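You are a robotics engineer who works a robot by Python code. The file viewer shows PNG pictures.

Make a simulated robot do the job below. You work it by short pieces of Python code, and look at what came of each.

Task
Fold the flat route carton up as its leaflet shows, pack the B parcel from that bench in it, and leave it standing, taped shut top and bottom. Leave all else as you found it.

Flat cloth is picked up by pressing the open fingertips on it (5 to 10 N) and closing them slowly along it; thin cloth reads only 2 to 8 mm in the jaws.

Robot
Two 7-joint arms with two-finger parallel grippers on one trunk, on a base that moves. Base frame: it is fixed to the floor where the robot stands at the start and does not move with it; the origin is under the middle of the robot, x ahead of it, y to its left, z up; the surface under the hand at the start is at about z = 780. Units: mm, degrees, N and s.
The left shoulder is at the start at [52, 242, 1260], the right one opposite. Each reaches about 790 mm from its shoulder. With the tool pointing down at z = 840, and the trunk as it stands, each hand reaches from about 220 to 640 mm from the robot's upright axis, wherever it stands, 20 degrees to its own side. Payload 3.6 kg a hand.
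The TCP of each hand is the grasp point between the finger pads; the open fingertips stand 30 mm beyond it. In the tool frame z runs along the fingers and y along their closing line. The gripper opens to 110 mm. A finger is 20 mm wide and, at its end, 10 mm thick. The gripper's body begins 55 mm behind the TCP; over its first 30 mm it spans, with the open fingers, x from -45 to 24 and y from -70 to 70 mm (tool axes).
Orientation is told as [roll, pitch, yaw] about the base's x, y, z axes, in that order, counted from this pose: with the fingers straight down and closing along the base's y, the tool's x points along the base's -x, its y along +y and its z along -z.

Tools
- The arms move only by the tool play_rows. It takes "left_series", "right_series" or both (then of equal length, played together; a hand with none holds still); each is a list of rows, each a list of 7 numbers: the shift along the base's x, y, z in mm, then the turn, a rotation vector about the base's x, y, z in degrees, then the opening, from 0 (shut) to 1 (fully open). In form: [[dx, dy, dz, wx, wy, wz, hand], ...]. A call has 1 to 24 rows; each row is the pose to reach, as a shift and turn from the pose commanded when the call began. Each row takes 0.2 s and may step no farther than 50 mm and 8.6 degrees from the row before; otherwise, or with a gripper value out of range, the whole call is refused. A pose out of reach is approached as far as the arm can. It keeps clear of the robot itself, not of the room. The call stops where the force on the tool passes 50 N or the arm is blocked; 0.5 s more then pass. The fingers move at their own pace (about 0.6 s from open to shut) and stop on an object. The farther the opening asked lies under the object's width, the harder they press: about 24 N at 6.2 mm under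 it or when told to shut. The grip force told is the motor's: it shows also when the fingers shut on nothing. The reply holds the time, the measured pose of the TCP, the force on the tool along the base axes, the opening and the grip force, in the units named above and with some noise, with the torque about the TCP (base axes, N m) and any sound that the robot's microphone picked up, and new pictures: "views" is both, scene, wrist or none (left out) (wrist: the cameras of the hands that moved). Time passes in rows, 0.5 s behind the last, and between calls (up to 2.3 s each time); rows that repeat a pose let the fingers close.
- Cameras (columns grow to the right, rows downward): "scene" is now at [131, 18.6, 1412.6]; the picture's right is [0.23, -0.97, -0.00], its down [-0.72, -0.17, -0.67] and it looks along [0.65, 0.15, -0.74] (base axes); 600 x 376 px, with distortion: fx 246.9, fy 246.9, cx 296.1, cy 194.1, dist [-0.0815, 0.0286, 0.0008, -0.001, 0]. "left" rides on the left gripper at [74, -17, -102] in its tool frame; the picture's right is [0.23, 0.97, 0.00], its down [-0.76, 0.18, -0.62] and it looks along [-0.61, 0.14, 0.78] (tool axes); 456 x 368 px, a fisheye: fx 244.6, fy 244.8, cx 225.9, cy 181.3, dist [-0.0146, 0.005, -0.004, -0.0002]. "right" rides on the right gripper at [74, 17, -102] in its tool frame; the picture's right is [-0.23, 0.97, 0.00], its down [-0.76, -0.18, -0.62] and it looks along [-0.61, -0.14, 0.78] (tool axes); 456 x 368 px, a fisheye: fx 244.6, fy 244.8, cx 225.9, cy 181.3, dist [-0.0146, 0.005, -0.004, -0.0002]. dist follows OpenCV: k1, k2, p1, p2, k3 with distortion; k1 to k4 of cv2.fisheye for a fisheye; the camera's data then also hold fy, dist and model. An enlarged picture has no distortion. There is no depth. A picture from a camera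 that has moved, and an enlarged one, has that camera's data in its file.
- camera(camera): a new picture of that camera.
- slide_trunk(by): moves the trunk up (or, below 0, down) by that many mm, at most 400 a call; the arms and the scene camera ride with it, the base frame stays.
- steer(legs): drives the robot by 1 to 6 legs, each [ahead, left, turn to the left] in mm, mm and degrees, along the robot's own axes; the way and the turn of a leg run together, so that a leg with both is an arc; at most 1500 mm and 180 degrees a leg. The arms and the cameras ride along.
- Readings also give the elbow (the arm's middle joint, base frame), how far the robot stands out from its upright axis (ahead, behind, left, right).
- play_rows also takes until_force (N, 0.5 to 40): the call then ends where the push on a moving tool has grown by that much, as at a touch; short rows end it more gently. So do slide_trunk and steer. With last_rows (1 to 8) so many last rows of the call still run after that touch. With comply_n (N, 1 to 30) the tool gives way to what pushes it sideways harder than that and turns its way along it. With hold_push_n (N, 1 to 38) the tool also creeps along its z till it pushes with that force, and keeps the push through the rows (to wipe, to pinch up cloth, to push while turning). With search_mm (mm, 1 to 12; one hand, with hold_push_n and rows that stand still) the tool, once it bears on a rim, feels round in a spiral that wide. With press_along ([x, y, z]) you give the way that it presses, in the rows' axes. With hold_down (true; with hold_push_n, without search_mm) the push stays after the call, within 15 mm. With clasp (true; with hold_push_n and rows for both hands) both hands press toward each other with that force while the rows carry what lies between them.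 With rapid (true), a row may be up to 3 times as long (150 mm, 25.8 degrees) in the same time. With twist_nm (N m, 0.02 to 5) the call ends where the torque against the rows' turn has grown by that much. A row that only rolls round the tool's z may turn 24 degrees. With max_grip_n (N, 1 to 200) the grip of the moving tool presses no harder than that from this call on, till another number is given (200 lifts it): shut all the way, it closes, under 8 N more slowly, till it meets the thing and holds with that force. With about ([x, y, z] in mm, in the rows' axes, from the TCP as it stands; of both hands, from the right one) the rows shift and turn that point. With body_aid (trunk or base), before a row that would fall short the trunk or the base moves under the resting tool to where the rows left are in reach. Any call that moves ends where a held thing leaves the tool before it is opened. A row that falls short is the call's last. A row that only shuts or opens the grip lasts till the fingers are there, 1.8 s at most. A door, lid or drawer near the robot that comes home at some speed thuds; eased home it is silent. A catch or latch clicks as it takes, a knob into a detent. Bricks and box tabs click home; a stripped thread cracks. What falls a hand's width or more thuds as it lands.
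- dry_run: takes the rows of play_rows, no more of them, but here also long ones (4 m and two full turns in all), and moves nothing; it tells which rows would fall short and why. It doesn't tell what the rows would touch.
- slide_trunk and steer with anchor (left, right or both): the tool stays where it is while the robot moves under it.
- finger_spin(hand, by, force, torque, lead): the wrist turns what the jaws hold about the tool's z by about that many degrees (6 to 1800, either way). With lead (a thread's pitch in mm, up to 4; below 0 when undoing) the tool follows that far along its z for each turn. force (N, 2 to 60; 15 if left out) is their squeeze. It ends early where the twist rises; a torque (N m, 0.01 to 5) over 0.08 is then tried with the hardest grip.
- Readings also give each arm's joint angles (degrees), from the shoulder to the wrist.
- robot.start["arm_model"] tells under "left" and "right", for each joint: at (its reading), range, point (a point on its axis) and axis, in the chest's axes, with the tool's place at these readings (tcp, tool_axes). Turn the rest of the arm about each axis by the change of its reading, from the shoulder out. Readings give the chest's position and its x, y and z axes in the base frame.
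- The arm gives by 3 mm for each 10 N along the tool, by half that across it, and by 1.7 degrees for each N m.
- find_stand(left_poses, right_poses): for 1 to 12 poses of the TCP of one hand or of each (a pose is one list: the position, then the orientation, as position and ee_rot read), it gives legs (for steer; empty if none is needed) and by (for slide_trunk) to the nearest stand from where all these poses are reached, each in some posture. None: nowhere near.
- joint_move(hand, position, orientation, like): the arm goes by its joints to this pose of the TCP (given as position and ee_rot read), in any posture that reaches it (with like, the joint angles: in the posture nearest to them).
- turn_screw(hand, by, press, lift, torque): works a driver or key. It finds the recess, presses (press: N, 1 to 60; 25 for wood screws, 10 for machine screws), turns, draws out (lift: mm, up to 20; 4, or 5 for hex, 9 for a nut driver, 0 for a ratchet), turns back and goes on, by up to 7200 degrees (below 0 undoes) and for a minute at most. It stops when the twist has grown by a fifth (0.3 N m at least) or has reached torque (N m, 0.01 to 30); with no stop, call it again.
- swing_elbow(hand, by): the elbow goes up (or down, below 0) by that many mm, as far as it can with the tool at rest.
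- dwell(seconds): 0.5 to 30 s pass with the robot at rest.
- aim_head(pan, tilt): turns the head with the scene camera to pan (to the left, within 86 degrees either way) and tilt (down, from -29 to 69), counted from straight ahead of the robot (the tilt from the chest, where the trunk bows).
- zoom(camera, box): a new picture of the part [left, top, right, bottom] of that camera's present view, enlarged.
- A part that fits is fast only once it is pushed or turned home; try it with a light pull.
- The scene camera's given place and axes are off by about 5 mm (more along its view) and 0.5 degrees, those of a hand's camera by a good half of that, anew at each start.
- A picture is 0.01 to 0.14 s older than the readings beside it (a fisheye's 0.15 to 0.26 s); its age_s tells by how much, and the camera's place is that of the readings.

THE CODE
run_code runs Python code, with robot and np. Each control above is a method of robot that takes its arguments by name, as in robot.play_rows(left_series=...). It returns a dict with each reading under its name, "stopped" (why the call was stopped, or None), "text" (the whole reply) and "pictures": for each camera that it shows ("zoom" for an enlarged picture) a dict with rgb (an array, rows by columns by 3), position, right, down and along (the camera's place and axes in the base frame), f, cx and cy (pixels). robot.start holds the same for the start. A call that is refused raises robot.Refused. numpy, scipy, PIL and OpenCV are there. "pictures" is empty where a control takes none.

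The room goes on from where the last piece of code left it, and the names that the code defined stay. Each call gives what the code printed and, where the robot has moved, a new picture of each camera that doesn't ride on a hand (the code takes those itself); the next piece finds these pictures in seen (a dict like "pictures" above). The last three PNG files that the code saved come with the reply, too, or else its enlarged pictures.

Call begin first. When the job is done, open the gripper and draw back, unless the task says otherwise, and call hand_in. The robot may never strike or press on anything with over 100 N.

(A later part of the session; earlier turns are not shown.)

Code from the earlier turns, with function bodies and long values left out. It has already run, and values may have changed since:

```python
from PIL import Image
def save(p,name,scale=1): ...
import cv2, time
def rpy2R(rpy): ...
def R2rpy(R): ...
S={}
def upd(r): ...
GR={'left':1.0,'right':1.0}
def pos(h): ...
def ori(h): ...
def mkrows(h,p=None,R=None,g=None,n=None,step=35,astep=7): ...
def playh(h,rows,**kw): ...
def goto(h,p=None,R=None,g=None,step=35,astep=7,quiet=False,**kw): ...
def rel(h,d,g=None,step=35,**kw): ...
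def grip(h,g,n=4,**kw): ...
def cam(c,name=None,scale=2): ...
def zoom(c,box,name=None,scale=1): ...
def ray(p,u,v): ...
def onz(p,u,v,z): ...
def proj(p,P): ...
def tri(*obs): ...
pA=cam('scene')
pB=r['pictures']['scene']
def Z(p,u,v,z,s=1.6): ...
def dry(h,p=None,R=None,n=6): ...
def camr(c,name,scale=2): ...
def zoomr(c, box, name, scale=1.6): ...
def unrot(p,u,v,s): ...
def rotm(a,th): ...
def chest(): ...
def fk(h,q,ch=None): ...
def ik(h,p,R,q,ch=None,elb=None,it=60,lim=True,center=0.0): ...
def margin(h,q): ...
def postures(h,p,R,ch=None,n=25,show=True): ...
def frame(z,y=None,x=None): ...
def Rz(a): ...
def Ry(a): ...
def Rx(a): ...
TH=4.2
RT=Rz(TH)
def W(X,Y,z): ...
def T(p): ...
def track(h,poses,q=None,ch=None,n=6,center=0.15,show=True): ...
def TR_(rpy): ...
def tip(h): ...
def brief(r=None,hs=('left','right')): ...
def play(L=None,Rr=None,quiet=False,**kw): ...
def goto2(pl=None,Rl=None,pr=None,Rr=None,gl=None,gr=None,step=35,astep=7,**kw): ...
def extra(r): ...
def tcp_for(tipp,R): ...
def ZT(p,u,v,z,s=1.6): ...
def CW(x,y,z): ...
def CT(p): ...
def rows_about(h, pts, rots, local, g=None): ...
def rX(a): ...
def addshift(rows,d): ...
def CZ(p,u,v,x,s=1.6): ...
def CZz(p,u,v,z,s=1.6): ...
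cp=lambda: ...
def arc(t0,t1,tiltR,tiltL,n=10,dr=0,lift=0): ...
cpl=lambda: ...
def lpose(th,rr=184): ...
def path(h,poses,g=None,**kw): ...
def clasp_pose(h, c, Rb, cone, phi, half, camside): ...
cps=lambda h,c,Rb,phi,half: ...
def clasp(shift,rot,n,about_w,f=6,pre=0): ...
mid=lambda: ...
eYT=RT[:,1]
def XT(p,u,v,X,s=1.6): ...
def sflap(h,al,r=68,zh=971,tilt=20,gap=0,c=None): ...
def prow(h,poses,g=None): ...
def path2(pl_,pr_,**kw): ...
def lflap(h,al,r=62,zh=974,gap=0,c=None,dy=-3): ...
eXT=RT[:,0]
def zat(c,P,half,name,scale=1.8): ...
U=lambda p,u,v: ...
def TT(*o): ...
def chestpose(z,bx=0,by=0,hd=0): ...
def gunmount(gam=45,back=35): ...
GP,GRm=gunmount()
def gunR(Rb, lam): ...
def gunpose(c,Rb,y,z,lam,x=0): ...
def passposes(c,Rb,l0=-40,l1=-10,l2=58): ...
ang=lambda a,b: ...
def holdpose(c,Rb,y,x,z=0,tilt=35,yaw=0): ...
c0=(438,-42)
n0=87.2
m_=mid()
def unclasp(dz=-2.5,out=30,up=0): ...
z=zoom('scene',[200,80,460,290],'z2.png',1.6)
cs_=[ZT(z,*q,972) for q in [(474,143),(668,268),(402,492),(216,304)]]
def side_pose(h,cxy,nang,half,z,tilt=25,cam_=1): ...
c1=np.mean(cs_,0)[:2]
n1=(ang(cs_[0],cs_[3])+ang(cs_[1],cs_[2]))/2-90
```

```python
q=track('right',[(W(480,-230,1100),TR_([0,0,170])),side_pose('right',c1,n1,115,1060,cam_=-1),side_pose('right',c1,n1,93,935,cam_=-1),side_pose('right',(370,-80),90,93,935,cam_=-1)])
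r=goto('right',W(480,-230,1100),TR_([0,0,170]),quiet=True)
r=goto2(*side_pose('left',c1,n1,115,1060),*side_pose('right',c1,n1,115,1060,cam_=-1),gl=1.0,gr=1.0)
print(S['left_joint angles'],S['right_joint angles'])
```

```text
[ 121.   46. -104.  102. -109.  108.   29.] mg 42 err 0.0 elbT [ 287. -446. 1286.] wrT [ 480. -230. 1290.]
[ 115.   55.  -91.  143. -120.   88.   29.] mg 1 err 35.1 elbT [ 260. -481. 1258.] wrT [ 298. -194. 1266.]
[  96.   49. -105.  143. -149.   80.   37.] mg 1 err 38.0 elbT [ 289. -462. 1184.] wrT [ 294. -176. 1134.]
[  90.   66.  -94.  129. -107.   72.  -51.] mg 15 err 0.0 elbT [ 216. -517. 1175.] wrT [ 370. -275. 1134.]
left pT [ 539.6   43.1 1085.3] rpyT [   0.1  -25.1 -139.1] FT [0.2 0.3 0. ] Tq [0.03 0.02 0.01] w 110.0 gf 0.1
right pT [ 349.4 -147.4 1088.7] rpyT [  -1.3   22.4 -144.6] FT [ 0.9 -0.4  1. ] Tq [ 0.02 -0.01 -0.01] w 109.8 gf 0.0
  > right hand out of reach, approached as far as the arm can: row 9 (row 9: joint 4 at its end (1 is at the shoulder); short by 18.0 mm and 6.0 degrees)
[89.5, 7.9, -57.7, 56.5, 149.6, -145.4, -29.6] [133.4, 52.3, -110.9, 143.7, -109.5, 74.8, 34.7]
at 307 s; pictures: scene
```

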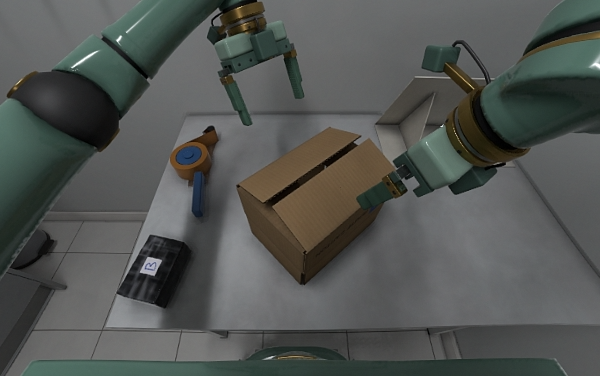

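```python
def base():
    x,y,hd=S['robot x, y, heading']; t=T([x,y,0]); return np.array([t[0],t[1],hd-TH])
def drive(X,Y,hd,anchor=None,**kw):
    b=base(); d=Rz(-b[2])@np.array([X-b[0],Y-b[1],0]); dh=hd-b[2]
    if abs(dh)>0.3:
        # a leg with a turn is an arc: undo that
        a=np.radians(dh); k=(a/2)/np.sin(a/2); d=Rz(-dh/2)@d*k
    if anchor: kw['anchor']=anchor
    r=upd(robot.steer(legs=[[float(d[0]),float(d[1]),float(dh)]],**kw)); brief(r); print('base',base(),S['stands out']); return r
r=drive(0,0,-20,anchor='both')
r=goto2(*side_pose('left',c1,n1,115,1060),*side_pose('right',c1,n1,115,1060,cam_=-1),gl=1.0,gr=1.0)
print(S['left_joint angles'],S['right_joint angles'],T(S['right_elbow']))
r=goto2(*side_pose('left',c1,n1,112,935),*side_pose('right',c1,n1,112,935,cam_=-1),until_force=5)
```

```text
left pT [ 539.1   37.9 1086. ] rpyT [   0.4  -25.  -139.7] FT [-0.6 -0.5  0.1] Tq [-0.04 -0.01 -0.01] w 110.0 gf 0.0
right pT [ 349.2 -151.2 1088.2] rpyT [  -1.4   22.3 -145.2] FT [-0.4  0.  -0.6] Tq [0.   0.   0.02] w 109.8 gf 0.0
base [ -2.89  -3.9  -20.3 ] [584.0, 309.0, 520.0, 426.0]
left pT [ 539.3   42.3 1087.5] rpyT [  -0.1  -25.3 -138.9] FT [-0.6 -0.2  0.8] Tq [ 0.    0.02 -0.02] w 110.0 gf 0.0
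right pT [ 332.8 -138.3 1087.4] rpyT [   0.1   24.8 -139. ] FT [-0.3  0.1 -0.3] Tq [-0.02  0.    0.03] w 109.8 gf 0.1
[83.3, 44.6, -56.1, 88.2, 155.2, -135.9, -20.6] [125.2, 28.0, -103.4, 129.9, -105.9, 65.2, 24.8] [ 177.31 -457.01 1328.5 ]
left pT [539.2  37.9 963. ] rpyT [   0.   -24.7 -139. ] FT [ 0.3  0.4 -0.9] Tq [ 0.    0.01 -0.01] w 110.0 gf 0.0
right pT [ 337.6 -137.1  961.8] rpyT [  -0.1   25.3 -139. ] FT [-0.4  0.4  0.2] Tq [-0.04 -0.04 -0.02] w 109.8 gf 0.0
at 318 s; pictures: scene
```

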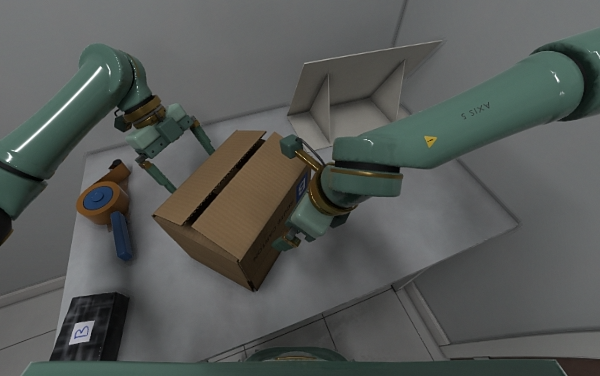

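```python
q=track('left',[side_pose('left',c1,n1,93,935),side_pose('left',(410,-70),65,93,935),side_pose('left',(378,-85),90,93,935)])
q=track('right',[side_pose('right',c1,n1,93,935,cam_=-1),side_pose('right',(410,-70),65,93,935,cam_=-1),side_pose('right',(378,-85),90,93,935,cam_=-1)])
r=goto2(*side_pose('left',c1,n1,94,935),*side_pose('right',c1,n1,94,935,cam_=-1),step=3,until_force=3)
r=clasp([0,0,2.5],[0,0,0],3,mid(),f=5,pre=8)
m_=mid(); r=clasp(W(400,-85,m_[2])-m_,[0,0,90-n1],16,m_,f=5)
print(T(mid()),S['left_joint angles'],S['right_joint angles'])
r=upd(robot.aim_head(pan=10,tilt=55))
z=zoom('scene',[180,60,440,300],'z2.png',1.6)
```

```text
[  74.   46.  -67.   91.  134. -109.  -41.] mg 30 err 0.0 elbT [ 423.  318. 1114.] wrT [ 585.   79. 1134.]
[ 71.  58. -69. 116. 119. -89. -15.] mg 28 err 0.0 elbT [ 392.  378. 1122.] wrT [ 492.  107. 1134.]
[ 68.  63. -72. 140.  95. -82.  29.] mg 4 err 0.0 elbT [ 375.  399. 1122.] wrT [ 378.  110. 1134.]
[ 102.   23. -107.  125. -133.   67.   30.] mg 19 err 0.0 elbT [ 221. -447. 1212.] wrT [ 291. -176. 1134.]
[  98.   34. -102.  119. -113.   63.  -18.] mg 25 err 0.0 elbT [ 180. -489. 1192.] wrT [ 328. -247. 1134.]
[  94.   34.  -96.  106. -100.   75.  -64.] mg 38 err 0.0 elbT [ 181. -488. 1174.] wrT [ 378. -280. 1134.]
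left pT [525.4  28.7 961. ] rpyT [   0.2  -24.9 -139.1] FT [-0.   0.8  0.2] Tq [ 0.    0.01 -0.03] w 110.0 gf 0.1
right pT [ 352.3 -122.5  962.6] rpyT [   0.    24.7 -139. ] FT [-1.  -1.1 -0.5] Tq [-0.02  0.04  0.04] w 109.8 gf 0.0
left pT [524.7  29.5 965.1] rpyT [   0.3  -24.7 -139. ] FT [4.3 3.8 0. ] Tq [ 0.1  -0.08 -0.01] w 110.0 gf 0.0
right pT [ 350.8 -122.4  966.6] rpyT [   0.    24.6 -138.9] FT [-4.5 -3.4 -0.2] Tq [-0.09  0.09  0.05] w 109.8 gf 0.1
left pT [403.8  28.7 965.3] rpyT [  0.1 -24.5 -90.2] FT [1.1 8.6 0.7] Tq [ 0.23 -0.05  0.01] w 110.0 gf 0.2
right pT [ 403.9 -200.1  966.2] rpyT [  0.2  24.4 -90.1] FT [-1.1 -7.9  0.1] Tq [-0.17  0.04  0.05] w 109.8 gf 0.0
[403.93 -85.73 938.44] [48.6, 56.7, -47.8, 136.0, 102.2, -98.0, 27.1] [107.1, 28.0, -112.8, 100.2, -82.1, 62.1, -66.7]
at 328 s; pictures: scene, z2.png
```

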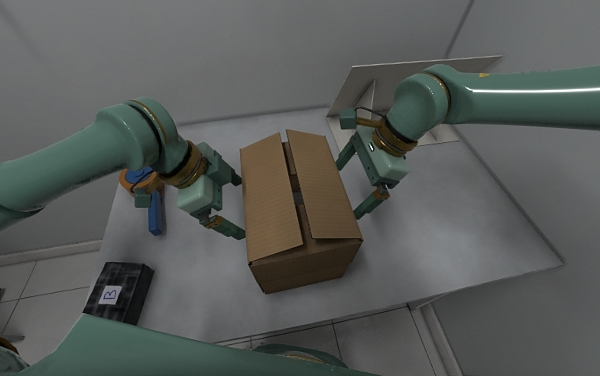

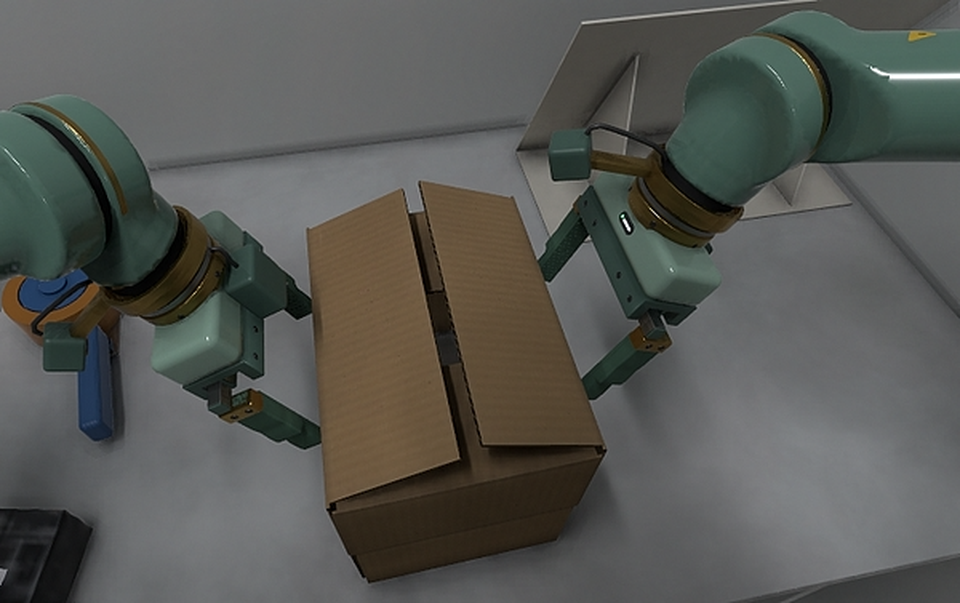

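```python
def quad(z,px,h=972):
    q=[ZT(z,*p,h) for p in px]  # far-left, far-right, near-right, near-left
    print(q); lo=(ang(q[3],q[0])+ang(q[2],q[1]))/2; sh=ang((q[1]+q[2])/2,(q[0]+q[3])/2)
    print('long',round(lo,2),'short',round(sh,2),'skew',round(sh-lo-90,2),'centre',np.mean(q,0)); return q
q4=quad(z,[(307,229),(514,198),(604,447),(329,504)])
```

```text
[array([526.1,   7.6, 972. ]), array([ 531.6, -178.6,  972. ]), array([ 284.1, -177.4,  972. ]), array([278.5,   6.7, 972. ])]
long -0.03 short 91.72 skew 1.75 centre [405.08 -85.42 972.  ]
at 328 s; pictures: none, as the robot has not moved
```

```python
n=10
r=play([[*(eXT*(-25+4.5)*(i+1)/n),0,0,0,1] for i in range(n)],[[*(eXT*(-25-4.5)*(i+1)/n),0,0,0,1] for i in range(n)])
z1=zoom('scene',[180,60,440,300],'z1.png',1.6)
unclasp(out=20)
z=zoom('scene',[180,60,440,300],'z2.png',1.6)
```

```text
left pT [382.2  28.5 965.3] rpyT [  0.2 -24.7 -90.2] FT [-0.   5.2  0.5] Tq [0.12 0.01 0.03] w 110.0 gf 0.2
right pT [ 372.6 -200.8  965.8] rpyT [  0.3  24.4 -90.1] FT [-0.1 -4.6 -0.6] Tq [-0.14  0.   -0.04] w 109.8 gf 0.0
left pT [382.8  28.5 963.7] rpyT [  0.2 -24.6 -90.2] FT [0.5 6.3 0.4] Tq [0.17 0.01 0.  ] w 110.0 gf 0.1
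right pT [ 374.1 -200.8  963.1] rpyT [  0.3  24.4 -90.1] FT [ 0.1 -6.   0.7] Tq [-0.19  0.03 -0.04] w 109.8 gf 0.0
at 333 s; pictures: scene, z1.png, z2.png
```

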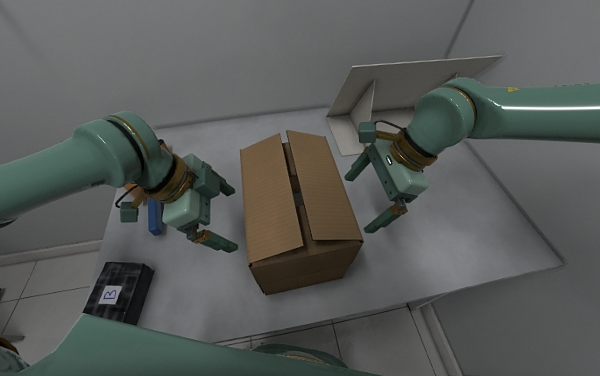

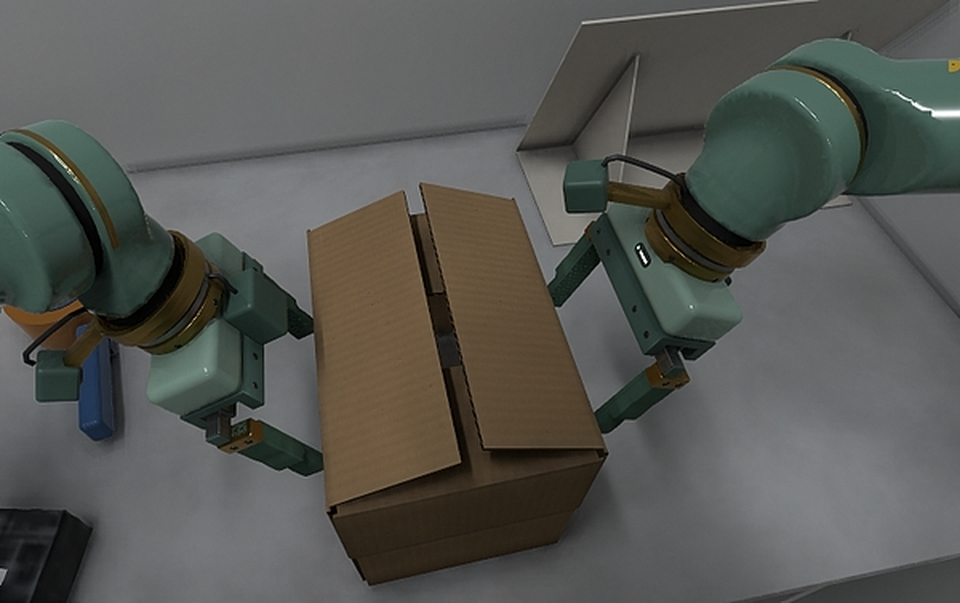

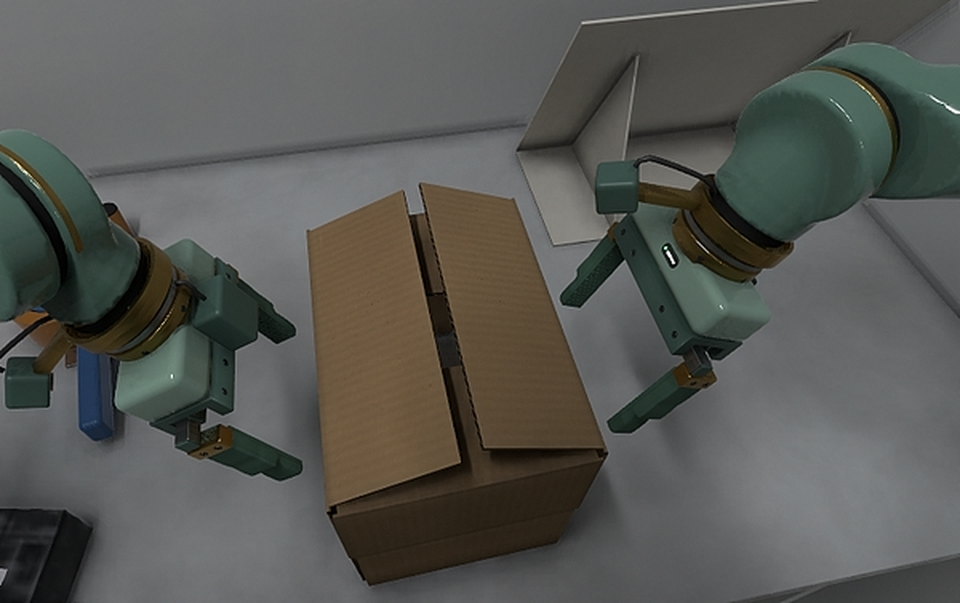

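```python
q4=quad(z,[(307,231),(515,200),(605,451),(329,508)])
c2=(403,-85.5)
r=goto2(*side_pose('left',c2,90,110,935),*side_pose('right',c2,90,110,935,cam_=-1),quiet=True)
r=goto2(*side_pose('left',c2,90,93,935),*side_pose('right',c2,90,93,935,cam_=-1),step=3,until_force=3)
r=clasp([0,0,5],[0,0,0],3,mid(),f=9,pre=8)
print(S['left_mean force'],S['right_mean force'])
r=upd(robot.dwell(seconds=1)); print(RT.T@np.array(S['left_mean force']),RT.T@np.array(S['right_mean force']))
z1=zoom('scene',[180,60,440,300],'z1.png',1.6)
r=clasp(-eXT*22,[0,0,0],8,mid(),f=9)
z=zoom('scene',[180,60,440,300],'z2.png',1.6)
```

```text
[array([523.6,   7.7, 972. ]), array([ 528.8, -178.9,  972. ]), array([ 281.2, -177.2,  972. ]), array([275.8,   6.8, 972. ])]
long -0.09 short 91.64 skew 1.73 centre [402.35 -85.4  972.  ]
left pT [405.4  28.9 961.1] rpyT [ -0.1 -24.9 -89.7] FT [-0.5  1.7 -0.7] Tq [ 0.06 -0.02 -0.1 ] w 110.0 gf 0.0
right pT [ 402.3 -199.9  959.1] rpyT [ -0.   24.7 -89.9] FT [ 0.1 -1.3 -1.4] Tq [-0.07 -0.    0.05] w 109.8 gf 0.1
left pT [404.6  30.8 966.6] rpyT [  0.  -24.5 -90.1] FT [ 0.1  7.7 -1. ] Tq [ 0.19 -0.04 -0.1 ] w 110.0 gf 0.0
right pT [ 404.1 -200.3  963.9] rpyT [  0.1  24.3 -90. ] FT [-0.4 -8.6 -0.3] Tq [-0.2  -0.01  0.08] w 109.8 gf 0.1
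[-0.26, 7.16, 0.44] [0.18, -6.87, 0.01]
[ 0.13  7.72 -0.16] [ 0.24 -7.69  0.22]
left pT [383.4  29.8 966.8] rpyT [  0.  -24.5 -90.1] FT [-0.6  7.5  0.5] Tq [ 0.2  -0.03 -0.11] w 110.0 gf 0.0
right pT [ 381.6 -198.5  964.4] rpyT [  0.1  24.4 -90. ] FT [ 0.5 -8.   0.5] Tq [-0.24 -0.    0.09] w 109.8 gf 0.0
at 341 s; pictures: scene, z1.png, z2.png
```

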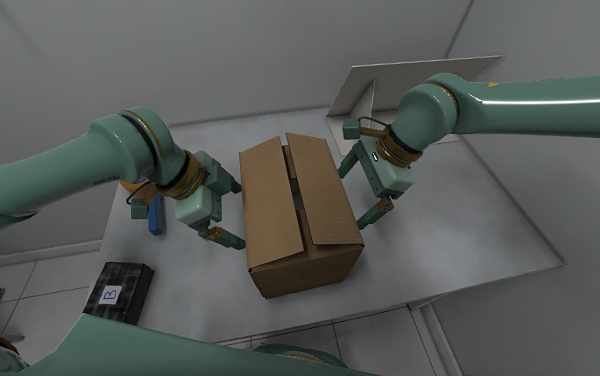

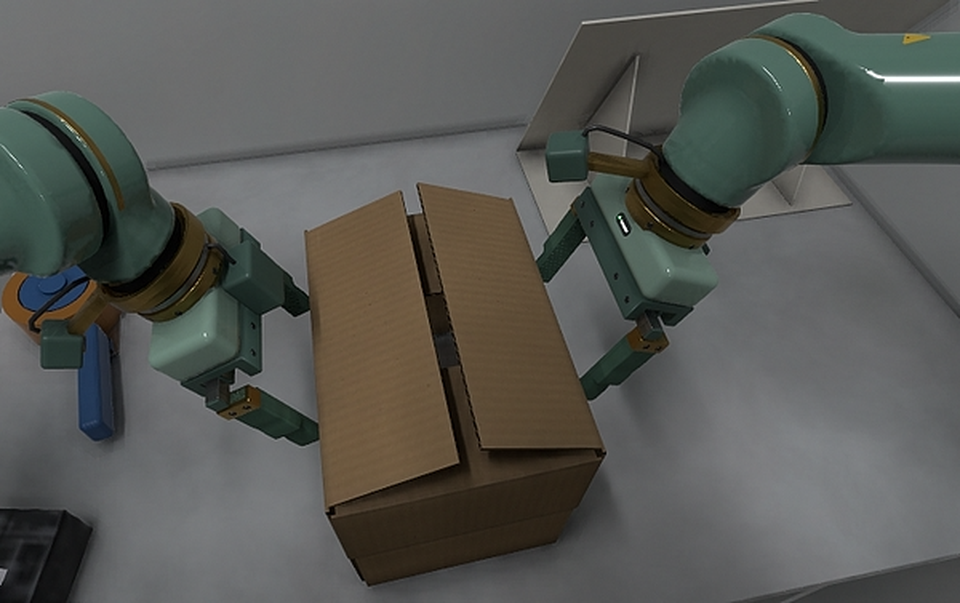

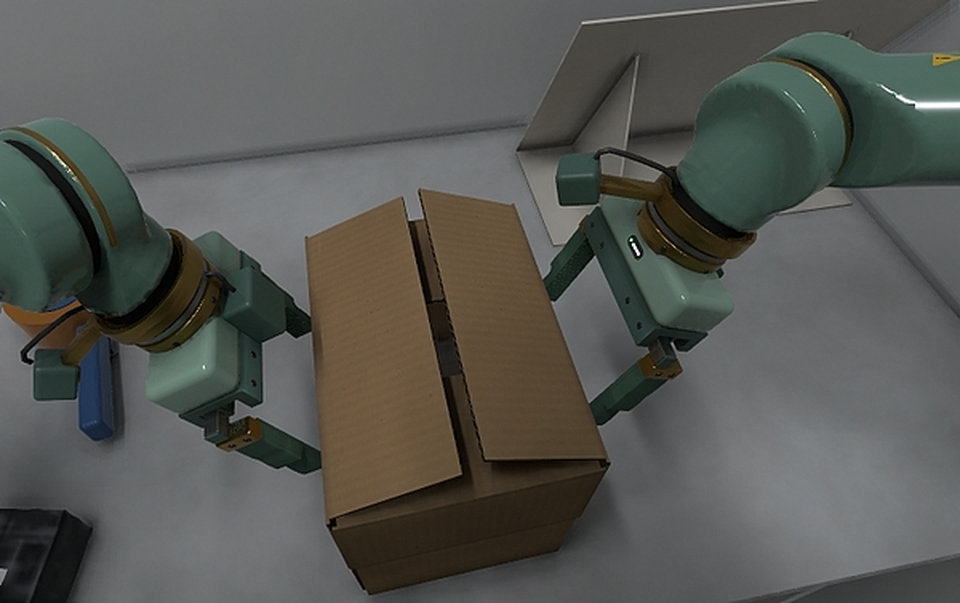

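```python
r=clasp([0,0,10],[0,0,0],3,mid(),f=9)
z1=zoom('scene',[230,200,380,310],'z1.png',1.6)
for i in range(2):
    r=upd(robot.dwell(seconds=1.5)); print(RT.T@np.array(S['left_mean force']),RT.T@np.array(S['right_mean force']))
z2=zoom('scene',[230,200,380,310],'z2.png',1.6)
pl=camr('left','l.png')
```

```text
left pT [382.3  30.6 975.2] rpyT [  0.1 -24.5 -90. ] FT [ 0.1  9.1 -1.3] Tq [ 0.22 -0.02 -0.11] w 110.0 gf 0.0
right pT [ 382.2 -200.4  974.3] rpyT [  0.1  24.3 -90.1] FT [-0.2 -9.9 -0.8] Tq [-0.21  0.01  0.13] w 109.8 gf 0.0
[-0.22  9.8   0.01] [ 0.22 -9.53  0.07]
[ 0.1   9.66 -0.09] [ 0.22 -9.69  0.2 ]
at 345 s; pictures: scene, z1.png, z2.png, l.png
```

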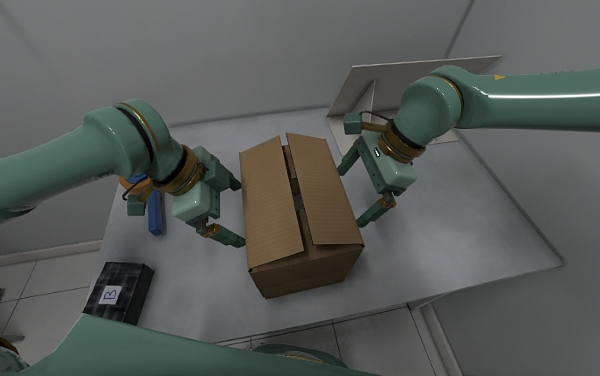

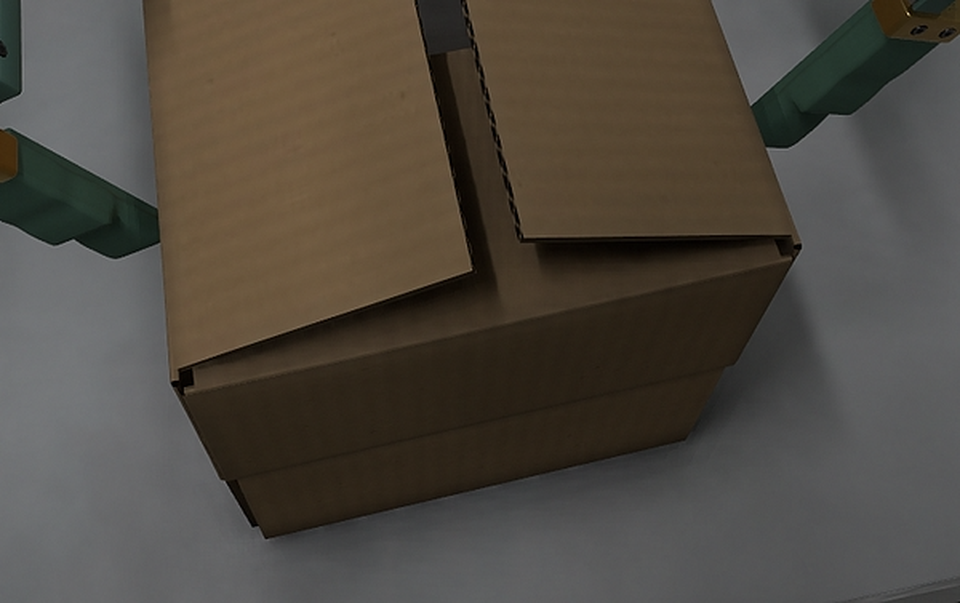

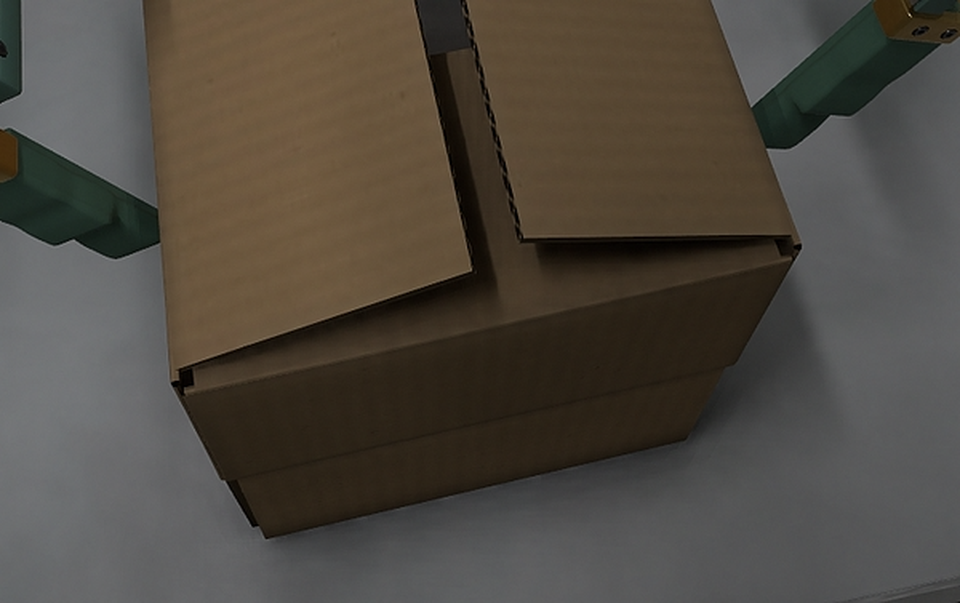

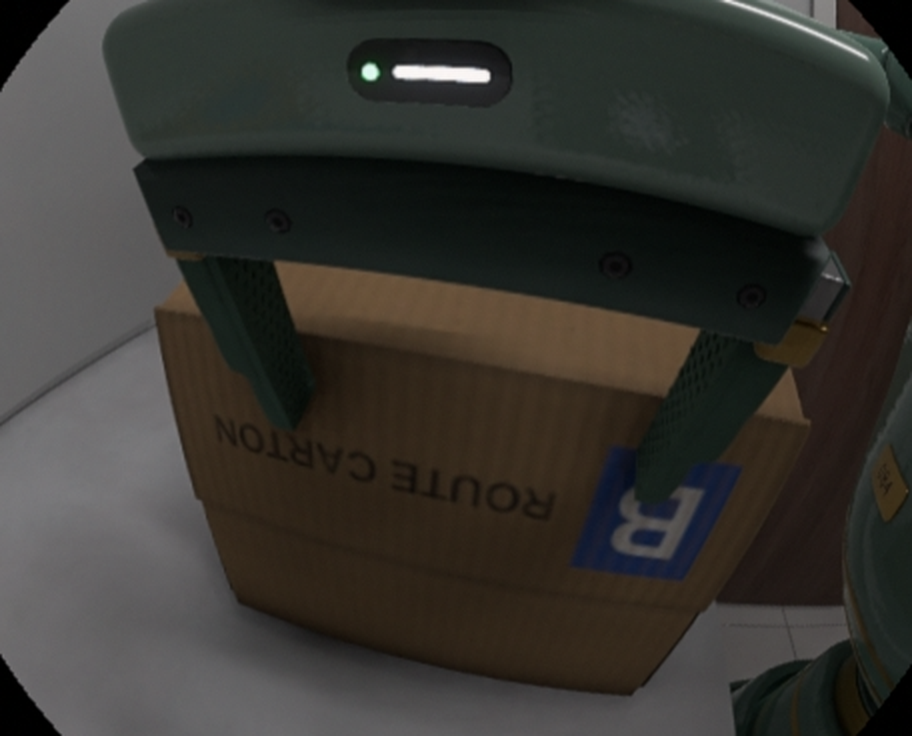

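```python
def trial(tilt,g,f=7):
    r=play([[*(eYT*k),0,0,0,GR['left']] for k in (3,8,15)],[[*(-eYT*k),0,0,0,GR['right']] for k in (3,8,15)],quiet=True)
    r=goto2(*side_pose('left',c2,90,108,925,tilt),*side_pose('right',c2,90,108,925,tilt,cam_=-1),gl=g,gr=g,quiet=True)
    r=goto2(*side_pose('left',c2,90,93,925,tilt),*side_pose('right',c2,90,93,925,tilt,cam_=-1),step=3,until_force=3,quiet=True)
    r=clasp([0,0,8],[0,0,0],3,mid(),f=f,pre=8)
    for i in range(2):
        r=upd(robot.dwell(seconds=1.5)); print(tilt,g,RT.T@np.array(S['left_mean force']),RT.T@np.array(S['right_mean force']))
c2=(394,-85)
trial(25,0.55)
z2=zoom('scene',[230,200,380,310],'z2.png',1.6)
```

```text
left pT [395.6  31.5 960.3] rpyT [ -0.  -24.5 -89.9] FT [-0.3  7.3  0.5] Tq [ 0.19  0.01 -0.11] w 60.4 gf 0.0
right pT [ 394.7 -199.1  960.4] rpyT [  0.1  24.7 -90. ] FT [ 0.5 -8.6 -0.1] Tq [-0.22 -0.02  0.1 ] w 59.7 gf 0.0
25 0.55 [-0.12  7.64 -0.17] [ 0.01 -8.12 -0.06]
25 0.55 [-0.11  7.65 -0.22] [ 0.02 -8.04 -0.22]
at 354 s; pictures: scene, z2.png
```

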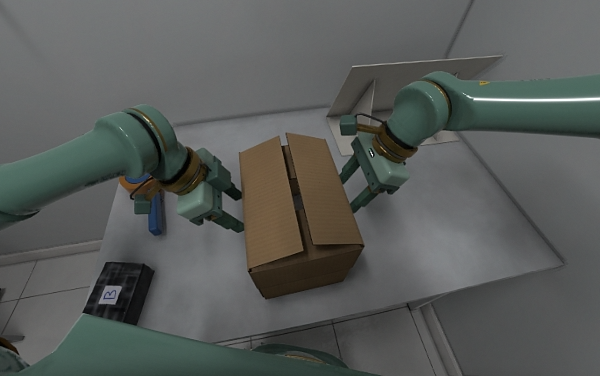

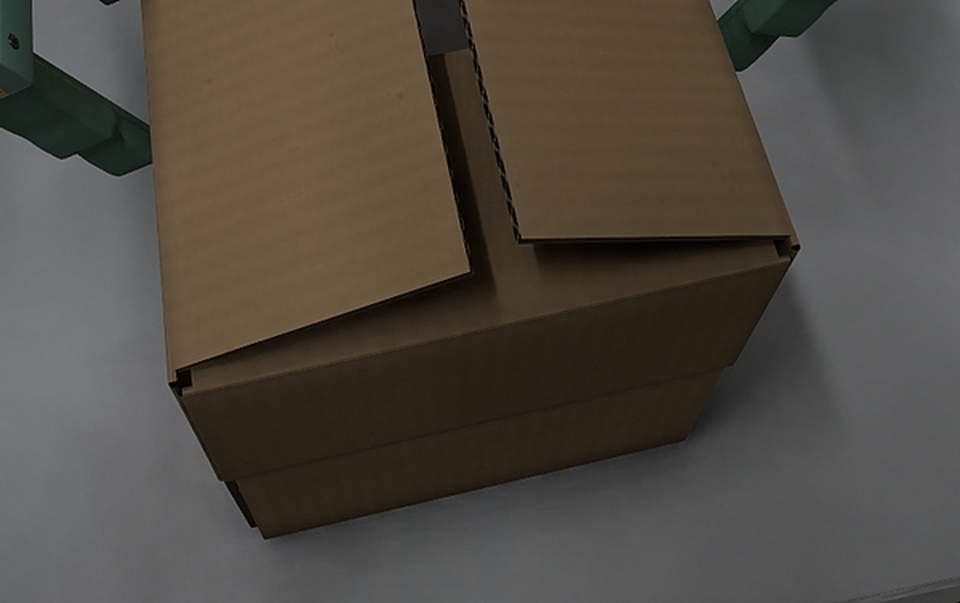

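```python
trial(62,0.55)
z2=zoom('scene',[230,200,380,310],'z2.png',1.6)
print(S['left_joint angles'],S['right_joint angles'],T(S['right_elbow']))
```

```text
left pT [394.7  39.1 948. ] rpyT [ -0.2 -62.  -89.9] FT [-0.2  6.8 -1.4] Tq [0.07 0.04 0.07] w 60.4 gf 0.1
right pT [ 394.  -209.3  946.8] rpyT [  0.3  61.7 -89.9] FT [-1.3 -7.  -0.1] Tq [-0.07 -0.02  0.07] w 59.9 gf 0.0
62 0.55 [ 0.51  7.4  -0.6 ] [-0.37 -7.49 -0.58]
62 0.55 [ 0.23  7.78 -0.61] [-0.51 -7.79 -0.72]
[11.3, 72.8, -32.4, 132.3, 106.3, -31.4, -38.6] [79.8, 39.8, -93.1, 90.9, -56.5, 63.7, -105.0] [ 142.78 -505.31 1114.4 ]
at 365 s; pictures: scene, z2.png
```

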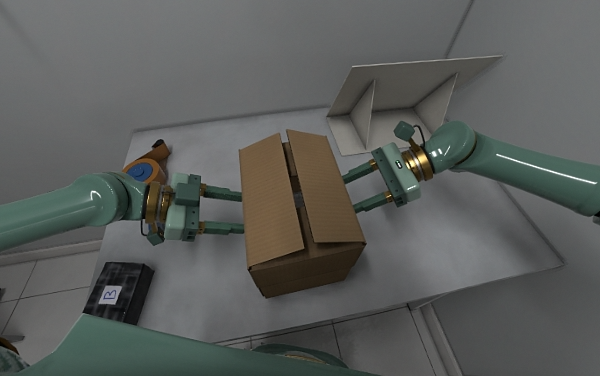

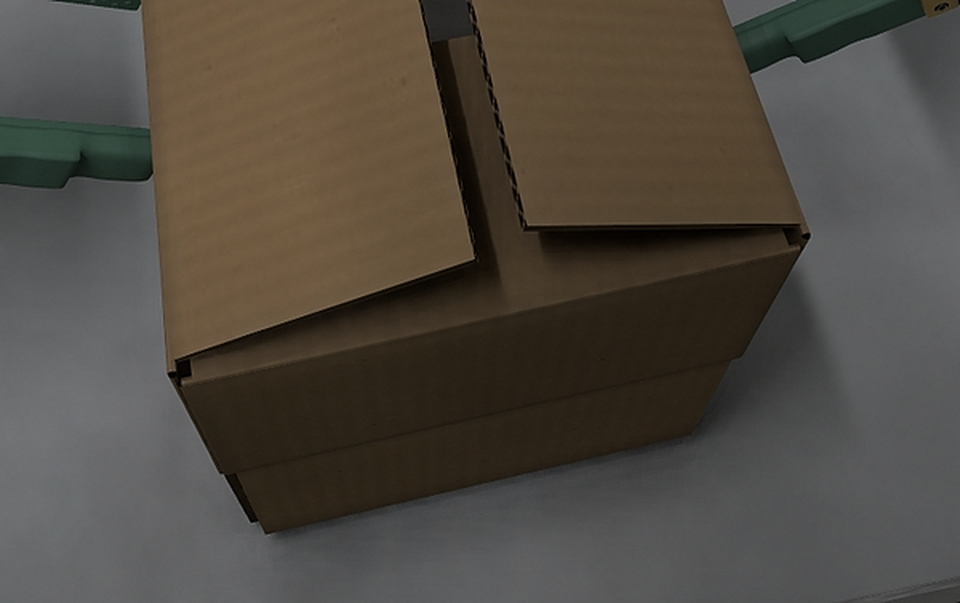

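```python
n=10; g_=GR['left']
r=play([[*(eXT*(-16+4.5)*(i+1)/n),0,0,0,g_] for i in range(n)],[[*(eXT*(-16-4.5)*(i+1)/n),0,0,0,g_] for i in range(n)])
z1=zoom('scene',[180,60,440,300],'z1.png',1.6)
r=play([[0,0,-5,0,0,0,g_]]*3,[[0,0,-5,0,0,0,g_]]*3)
unclasp(dz=-2,out=25)
z=zoom('scene',[180,60,440,300],'z2.png',1.6)
```

```text
left pT [381.8  38.2 947.7] rpyT [ -0.2 -62.  -90. ] FT [0.3 7.3 0.4] Tq [ 0.06  0.01 -0.06] w 60.4 gf 0.1
right pT [ 373.7 -210.8  948.2] rpyT [  0.2  61.6 -90.2] FT [-0.1 -6.1  0.6] Tq [-0.03 -0.01 -0.02] w 59.9 gf 0.1
left pT [382.4  37.2 941.9] rpyT [ -0.2 -62.  -90. ] FT [ 0.2  8.8 -0.6] Tq [ 0.02  0.03 -0.08] w 60.4 gf 0.0
right pT [ 374.3 -210.7  941.5] rpyT [  0.1  61.6 -90.3] FT [-0.  -8.4 -0.4] Tq [-0.04 -0.04  0.02] w 59.9 gf 0.1
left pT [383.2  39.9 939.3] rpyT [ -0.3 -61.9 -90.1] FT [-0.1  7.8 -0.1] Tq [ 0.09  0.01 -0.1 ] w 60.4 gf 0.0
right pT [ 373.4 -209.6  940. ] rpyT [  0.1  61.6 -90.3] FT [-0.  -8.3  0.3] Tq [-0.08 -0.03 -0.01] w 59.9 gf 0.1
at 371 s; pictures: scene, z1.png, z2.png
```

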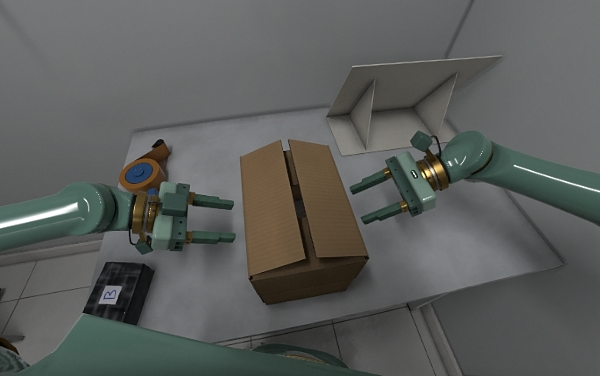

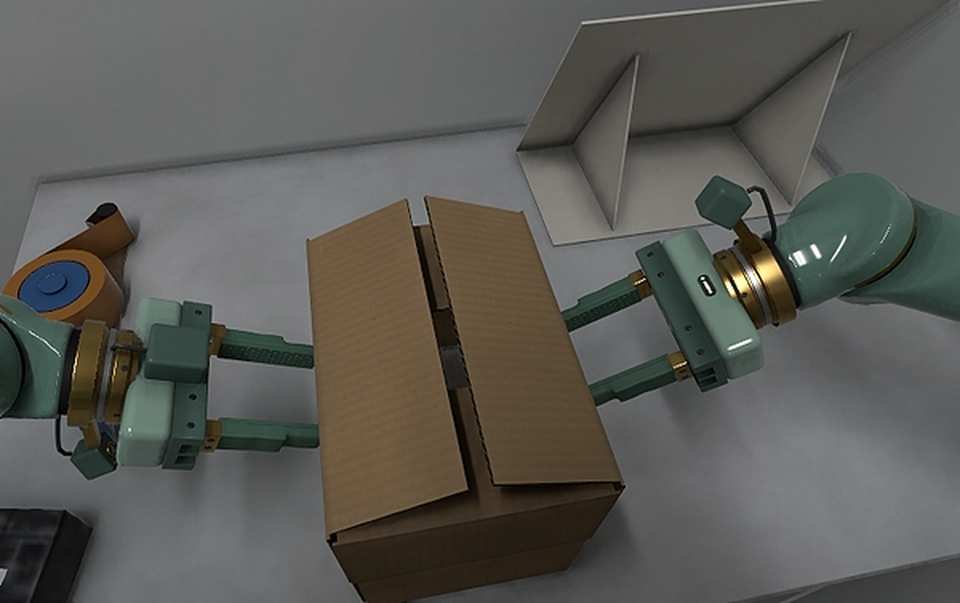

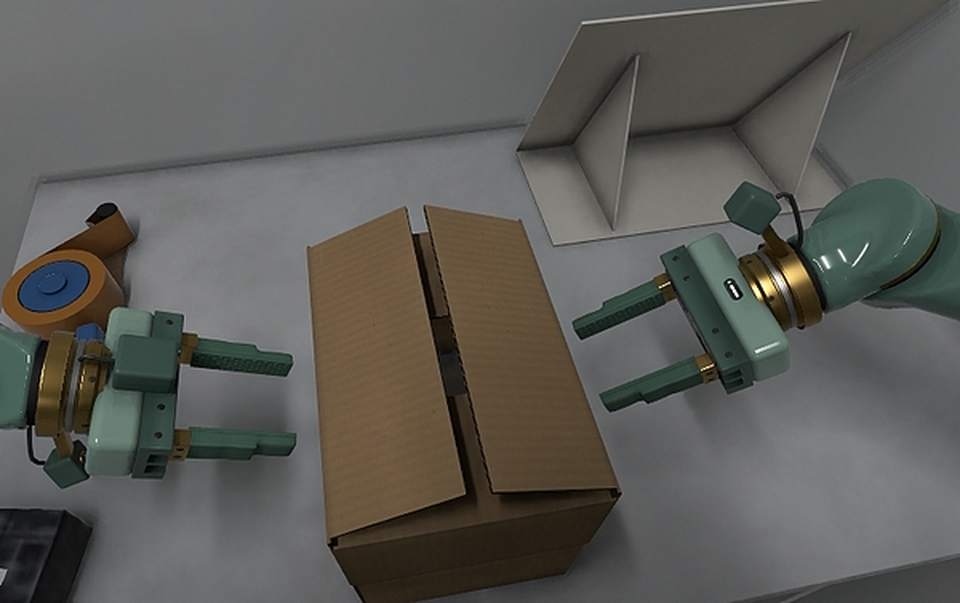

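```python
q4=quad(z,[(307,246),(521,220),(619,491),(329,541)])
r=goto2(W(430,200,1080),TR_([0,-25,-90]),W(400,-260,1110),TR_([0,15,-90]),quiet=True)
# dispenser as it lies (table frame)
GA=9.7; G0=RT@Rz(GA); H0=W(583.5,267,809)   # handle front centre, mid height
Rpick=G0@GRm; Ppick=H0+G0@np.array([-35,0,2.0])
print(T(Ppick),R2rpy(RT.T@Rpick))
for b in [(0,150,15),(0,120,30),(0,160,30)]:
    ch=chestpose(1195,*b); print(b); o=postures('right',Ppick,Rpick,ch=ch,n=14)
print(S['right_joint angles'])
```

```text
[array([505.8,   8.8, 972. ]), array([ 503.2, -177.6,  972. ]), array([ 253.3, -176.6,  972. ]), array([255.3,   8.5, 972. ])]
long -0.08 short 89.29 skew -0.63 centre [379.4  -84.22 972.  ]
[549.  261.1 811. ] [  0.  -45.    9.7]
(0, 150, 15)
[ 47.  10. -66.  83.  23. -90.  98.] mg 33 elb [437.  -8. 956.]
[  41.    7.  -59.   83.  145.   89. -141.] mg 19 elb [414.  -2. 940.]
[  94.    0. -135.   83. -163.   70.  -74.] mg 1 elb [ 521.   71. 1150.]
(0, 120, 30)
[ 25.   8. -35.  94.   7. -93.  84.] mg 31 elb [397.   8. 903.]
[  36.   19.  -53.   94.  141.   99. -138.] mg 23 elb [461. -12. 934.]
(0, 160, 30)
[ 28.  22. -45. 101.  19. -97.  96.] mg 43 elb [440.  -8. 922.]
[  35.   27.  -54.  101.  144.   99. -136.] mg 20 elb [471. -14. 943.]
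[123.0, 32.8, -106.3, 98.4, -84.5, 90.3, -77.1]
at 373 s; pictures: scene
```

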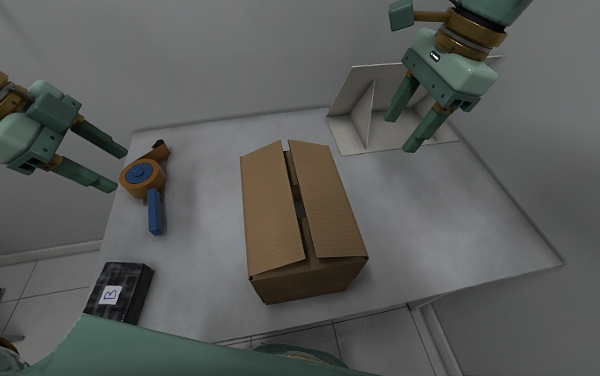

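```python
for b in [(-70,350,10),(-80,400,0),(-80,400,20),(-90,480,0)]:
  for zt in (1195,1260):
    ch=chestpose(zt,*b); print(b,zt)
    q=ik('right',Ppick+[0,0,150],Rpick,[80,30,-100,90,-140,60,-110],ch,center=0.1)[0]
    q=track('right',[(Ppick,Rpick)],q=q,ch=ch)
r=upd(robot.aim_head(pan=86,tilt=50))
```

```text
(-70, 350, 10) 1195
[  95.   26. -135.   90. -163.   53.  -77.] mg 1 err 38.0 elbT [ 342.   55. 1157.] wrT [415. 240. 947.]
(-70, 350, 10) 1260
[  83.   19. -138.   73. -163.   44.  -68.] mg 1 err 39.0 elbT [ 321.   89. 1174.] wrT [415. 240. 946.]
(-80, 400, 0) 1195
[  84.   25. -117.   79. -163.   45. -101.] mg 1 err 14.5 elbT [ 270.   51. 1109.] wrT [416. 239. 946.]
(-80, 400, 0) 1260
[  71.   18. -114.   59. -163.   34.  -99.] mg 1 err 12.9 elbT [ 244.   89. 1124.] wrT [417. 239. 946.]
(-80, 400, 20) 1195
[  87.   54. -124.  102. -163.   56.  -87.] mg 1 err 70.2 elbT [ 332.   40. 1140.] wrT [412. 244. 950.]
(-80, 400, 20) 1260
[  79.   43. -129.   86. -163.   49.  -72.] mg 1 err 78.0 elbT [ 331.   81. 1175.] wrT [410. 246. 950.]
(-90, 480, 0) 1195
[  76.   36. -102.   78. -163.   39. -118.] mg 1 err 0.9 elbT [ 223.   76. 1087.] wrT [417. 238. 945.]
(-90, 480, 0) 1260
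[  64.   27.  -98.   58. -162.   28. -119.] mg 2 err 0.0 elbT [ 207.  120. 1107.] wrT [417. 238. 945.]
at 375 s; pictures: scene
```

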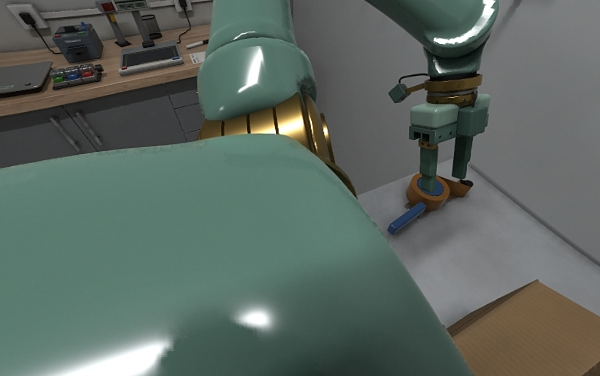

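```python
for b in [(-90,400,-20),(-90,480,-20),(-90,480,-35),(-60,560,-30),(-60,560,-45),(0,620,-50)]:
  for zt in (1195,):
    ch=chestpose(zt,*b); print(b,zt)
    q=ik('right',Ppick+[0,0,150],Rpick,[80,30,-100,90,-120,60,-110],ch,center=0.1)[0]
    q=track('right',[(Ppick,Rpick)],q=q,ch=ch)
for b in [(-70,350,10),(0,150,0),(0,150,20)]:
  for gam in (25,35):
    ch=chestpose(1195,*b); print(b,gam); R_=G0@gunmount(gam)[1]
    q=ik('right',Ppick+[0,0,150],R_,[80,30,-100,90,-120,60,-110],ch,center=0.1)[0]
    q=track('right',[(Ppick,R_)],q=q,ch=ch)
```

```text
(-90, 400, -20) 1195
[  78.  -11. -117.   37. -130.   27. -134.] mg 12 err 0.0 elbT [ 183.  134. 1081.] wrT [417. 238. 945.]
(-90, 480, -20) 1195
[  81.   -1. -118.   42. -122.   21. -140.] mg 22 err 0.0 elbT [ 178.  160. 1089.] wrT [417. 238. 945.]
(-90, 480, -35) 1195
[  71.  -15. -118.   26.  -95.   20. -152.] mg 8 err 160.7 elbT [  97.  184. 1047.] wrT [344. 202. 897.]
(-60, 560, -30) 1195
[  75.   -8. -104.   26.  -91.   23. -171.] mg 1 err 22.9 elbT [ 153.  237. 1068.] wrT [416. 239. 945.]
(-60, 560, -45) 1195
[  64.  -22.  -90.    3.  -82.   28. -171.] mg 1 err 214.7 elbT [  83.  279. 1039.] wrT [311. 185. 888.]
(0, 620, -50) 1195
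[  67.  -22.  -84.    6.  -82.   32. -171.] mg 1 err 148.5 elbT [ 123.  321. 1053.] wrT [356. 216. 917.]
(-70, 350, 10) 25
[  89.   30. -117.   81. -135.   54. -123.] mg 29 err 0.0 elbT [ 336.   43. 1138.] wrT [470. 248. 983.]
(-70, 350, 10) 35
[  87.   32. -117.   86. -156.   54. -108.] mg 8 err 0.0 elbT [ 329.   29. 1126.] wrT [442. 243. 967.]
(0, 150, 0) 25
[  84.  -15. -117.   51. -130.   63. -124.] mg 8 err 0.0 elbT [ 349.   16. 1109.] wrT [470. 248. 983.]
(0, 150, 0) 35
[  85.  -14. -122.   59. -144.   60. -105.] mg 9 err 0.0 elbT [ 353.    9. 1113.] wrT [442. 243. 967.]
(0, 150, 20) 25
[  92.   13. -122.   83. -140.   66.  -99.] mg 24 err 0.0 elbT [ 449.    8. 1144.] wrT [470. 248. 983.]
(0, 150, 20) 35
[  93.   11. -128.   87. -154.   69.  -84.] mg 10 err 0.0 elbT [ 448.   19. 1150.] wrT [442. 243. 967.]
at 375 s; pictures: none, as the robot has not moved
```

```python
pS=cam('scene')
for q in [(0,118),(100,92),(198,72)]: print('counter edge',T(onz(pS,*q,900)))
p0_=robot.start['pictures']['scene']
print('cab foot',T(onz(p0_,105,272,0)),T(onz(p0_,40,370,0)),'bin',T(onz(p0_,100,240,0)))
print('leg foot',T(onz(pA,229,292,0)),T(onz(pB,238,317,0)),T(onz(pA,410,277,0)))
print(tri((pA,229,292),(pB,238,317)))
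```

```text
counter edge [-530.71 1121.28  900.  ]
counter edge [-227.46 1179.36  900.  ]
counter edge [ 155.57 1175.64  900.  ]
cab foot [ 461.28 1279.26    0.  ] [ -36.7  1254.78    0.  ] bin [ 662.55 1469.13    0.  ]
leg foot [240.71 338.93   0.  ] [239.61 335.17   0.  ] [ 241.5  -663.23    0.  ]
(array([305.11, 338.26,  90.43]), [0.3, 0.3])
at 375 s; pictures: none, as the robot has not moved
```

```python
r=upd(robot.aim_head(pan=0,tilt=55))
r=drive(-110,0,-12)
r=drive(-100,430,-12)
Pab=Ppick-Rpick[:,2]*70+[0,0,30]
q=track('right',[(W(430,200,1050),TR_([0,-20,-30])),(Pab,Rpick),(Ppick,Rpick)])
```

```text
left pT [ 290.6  265.2 1079.6] rpyT [ -0.2 -25.1 -81.6] FT [-0.4  0.4  0.2] Tq [ 0.01  0.02 -0.02] w 60.4 gf 0.1
right pT [ 323.7 -194.1 1110.2] rpyT [ -0.4  14.9 -81.8] FT [-0.2 -0.2 -0.7] Tq [-0.01 -0.01  0.01] w 59.9 gf 0.1
base [-110.08    2.97  -11.9 ] [539.0, 297.0, 588.0, 458.0]
left pT [ 305.2  696.7 1079.1] rpyT [ -0.1 -25.3 -82. ] FT [0.6 0.4 0.3] Tq [-0.04 -0.01 -0.02] w 60.4 gf 0.0
right pT [ 335.8  237.  1111.4] rpyT [ -0.4  14.7 -82.1] FT [ 0.5  0.6 -0.1] Tq [-0.02  0.03 -0.03] w 59.9 gf 0.1
base [-98.49 433.88 -12.4 ] [538.0, 306.0, 589.0, 457.0]
[ 118.   23. -112.   92. -118.   88. -119.] mg 35 err 0.0 elbT [ 176.   31. 1290.] wrT [ 374.  232. 1229.]
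[  93.   20. -116.   84. -156.   45. -113.] mg 8 err 0.0 elbT [ 195.   41. 1160.] wrT [ 368.  230. 1025.]
[  80.    7. -114.   54. -147.   30. -120.] mg 17 err 0.0 elbT [ 204.  109. 1094.] wrT [417. 238. 945.]
at 382 s; pictures: scene
```

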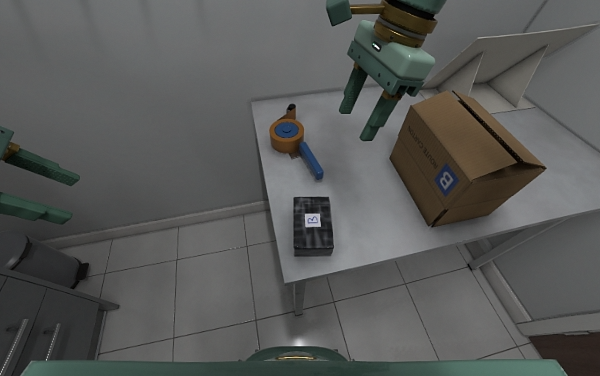

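```python
r=goto('right',W(470,240,1050),TR_([0,-20,-30]),quiet=True)
r=goto('right',Ppick+[0,0,60],Rpick,g=0.55)
print(S['right_joint angles'],T(S['right_elbow']))
pr=camr('right','r.png')
z=zoom('scene',[250,80,390,230],'z1.png',1.6)
def mark(p,pts,name,rot=False,scale=2):
    im=np.ascontiguousarray(np.asarray(Image.fromarray(p['rgb'].astype(np.uint8)).resize((int(p['rgb'].shape[1]*scale),int(p['rgb'].shape[0]*scale)),Image.LANCZOS))).copy()
    for u,v in proj(p,pts): cv2.drawMarker(im,(int((u+.5)*scale),int((v+.5)*scale)),(255,40,40),cv2.MARKER_CROSS,9,1)
    Image.fromarray(im[::-1,::-1] if rot else im).save(name)
hp=[H0+G0@np.array([u,v,w]) for u in(0,-128) for v in(-11,11) for w in(-15,15)]
mark(pr,hp,'r.png',rot=True)
```

```text
right pT [546.7 259.2 870. ] rpyT [  0.3 -45.    9.4] FT [0.1 0.2 0.3] Tq [-0.02  0.    0.01] w 59.9 gf 0.1
[93.0, 9.3, -123.2, 66.0, -142.6, 32.7, -112.2] [ 215.81   91.84 1159.7 ]
at 386 s; pictures: scene, z1.png, r.png
```

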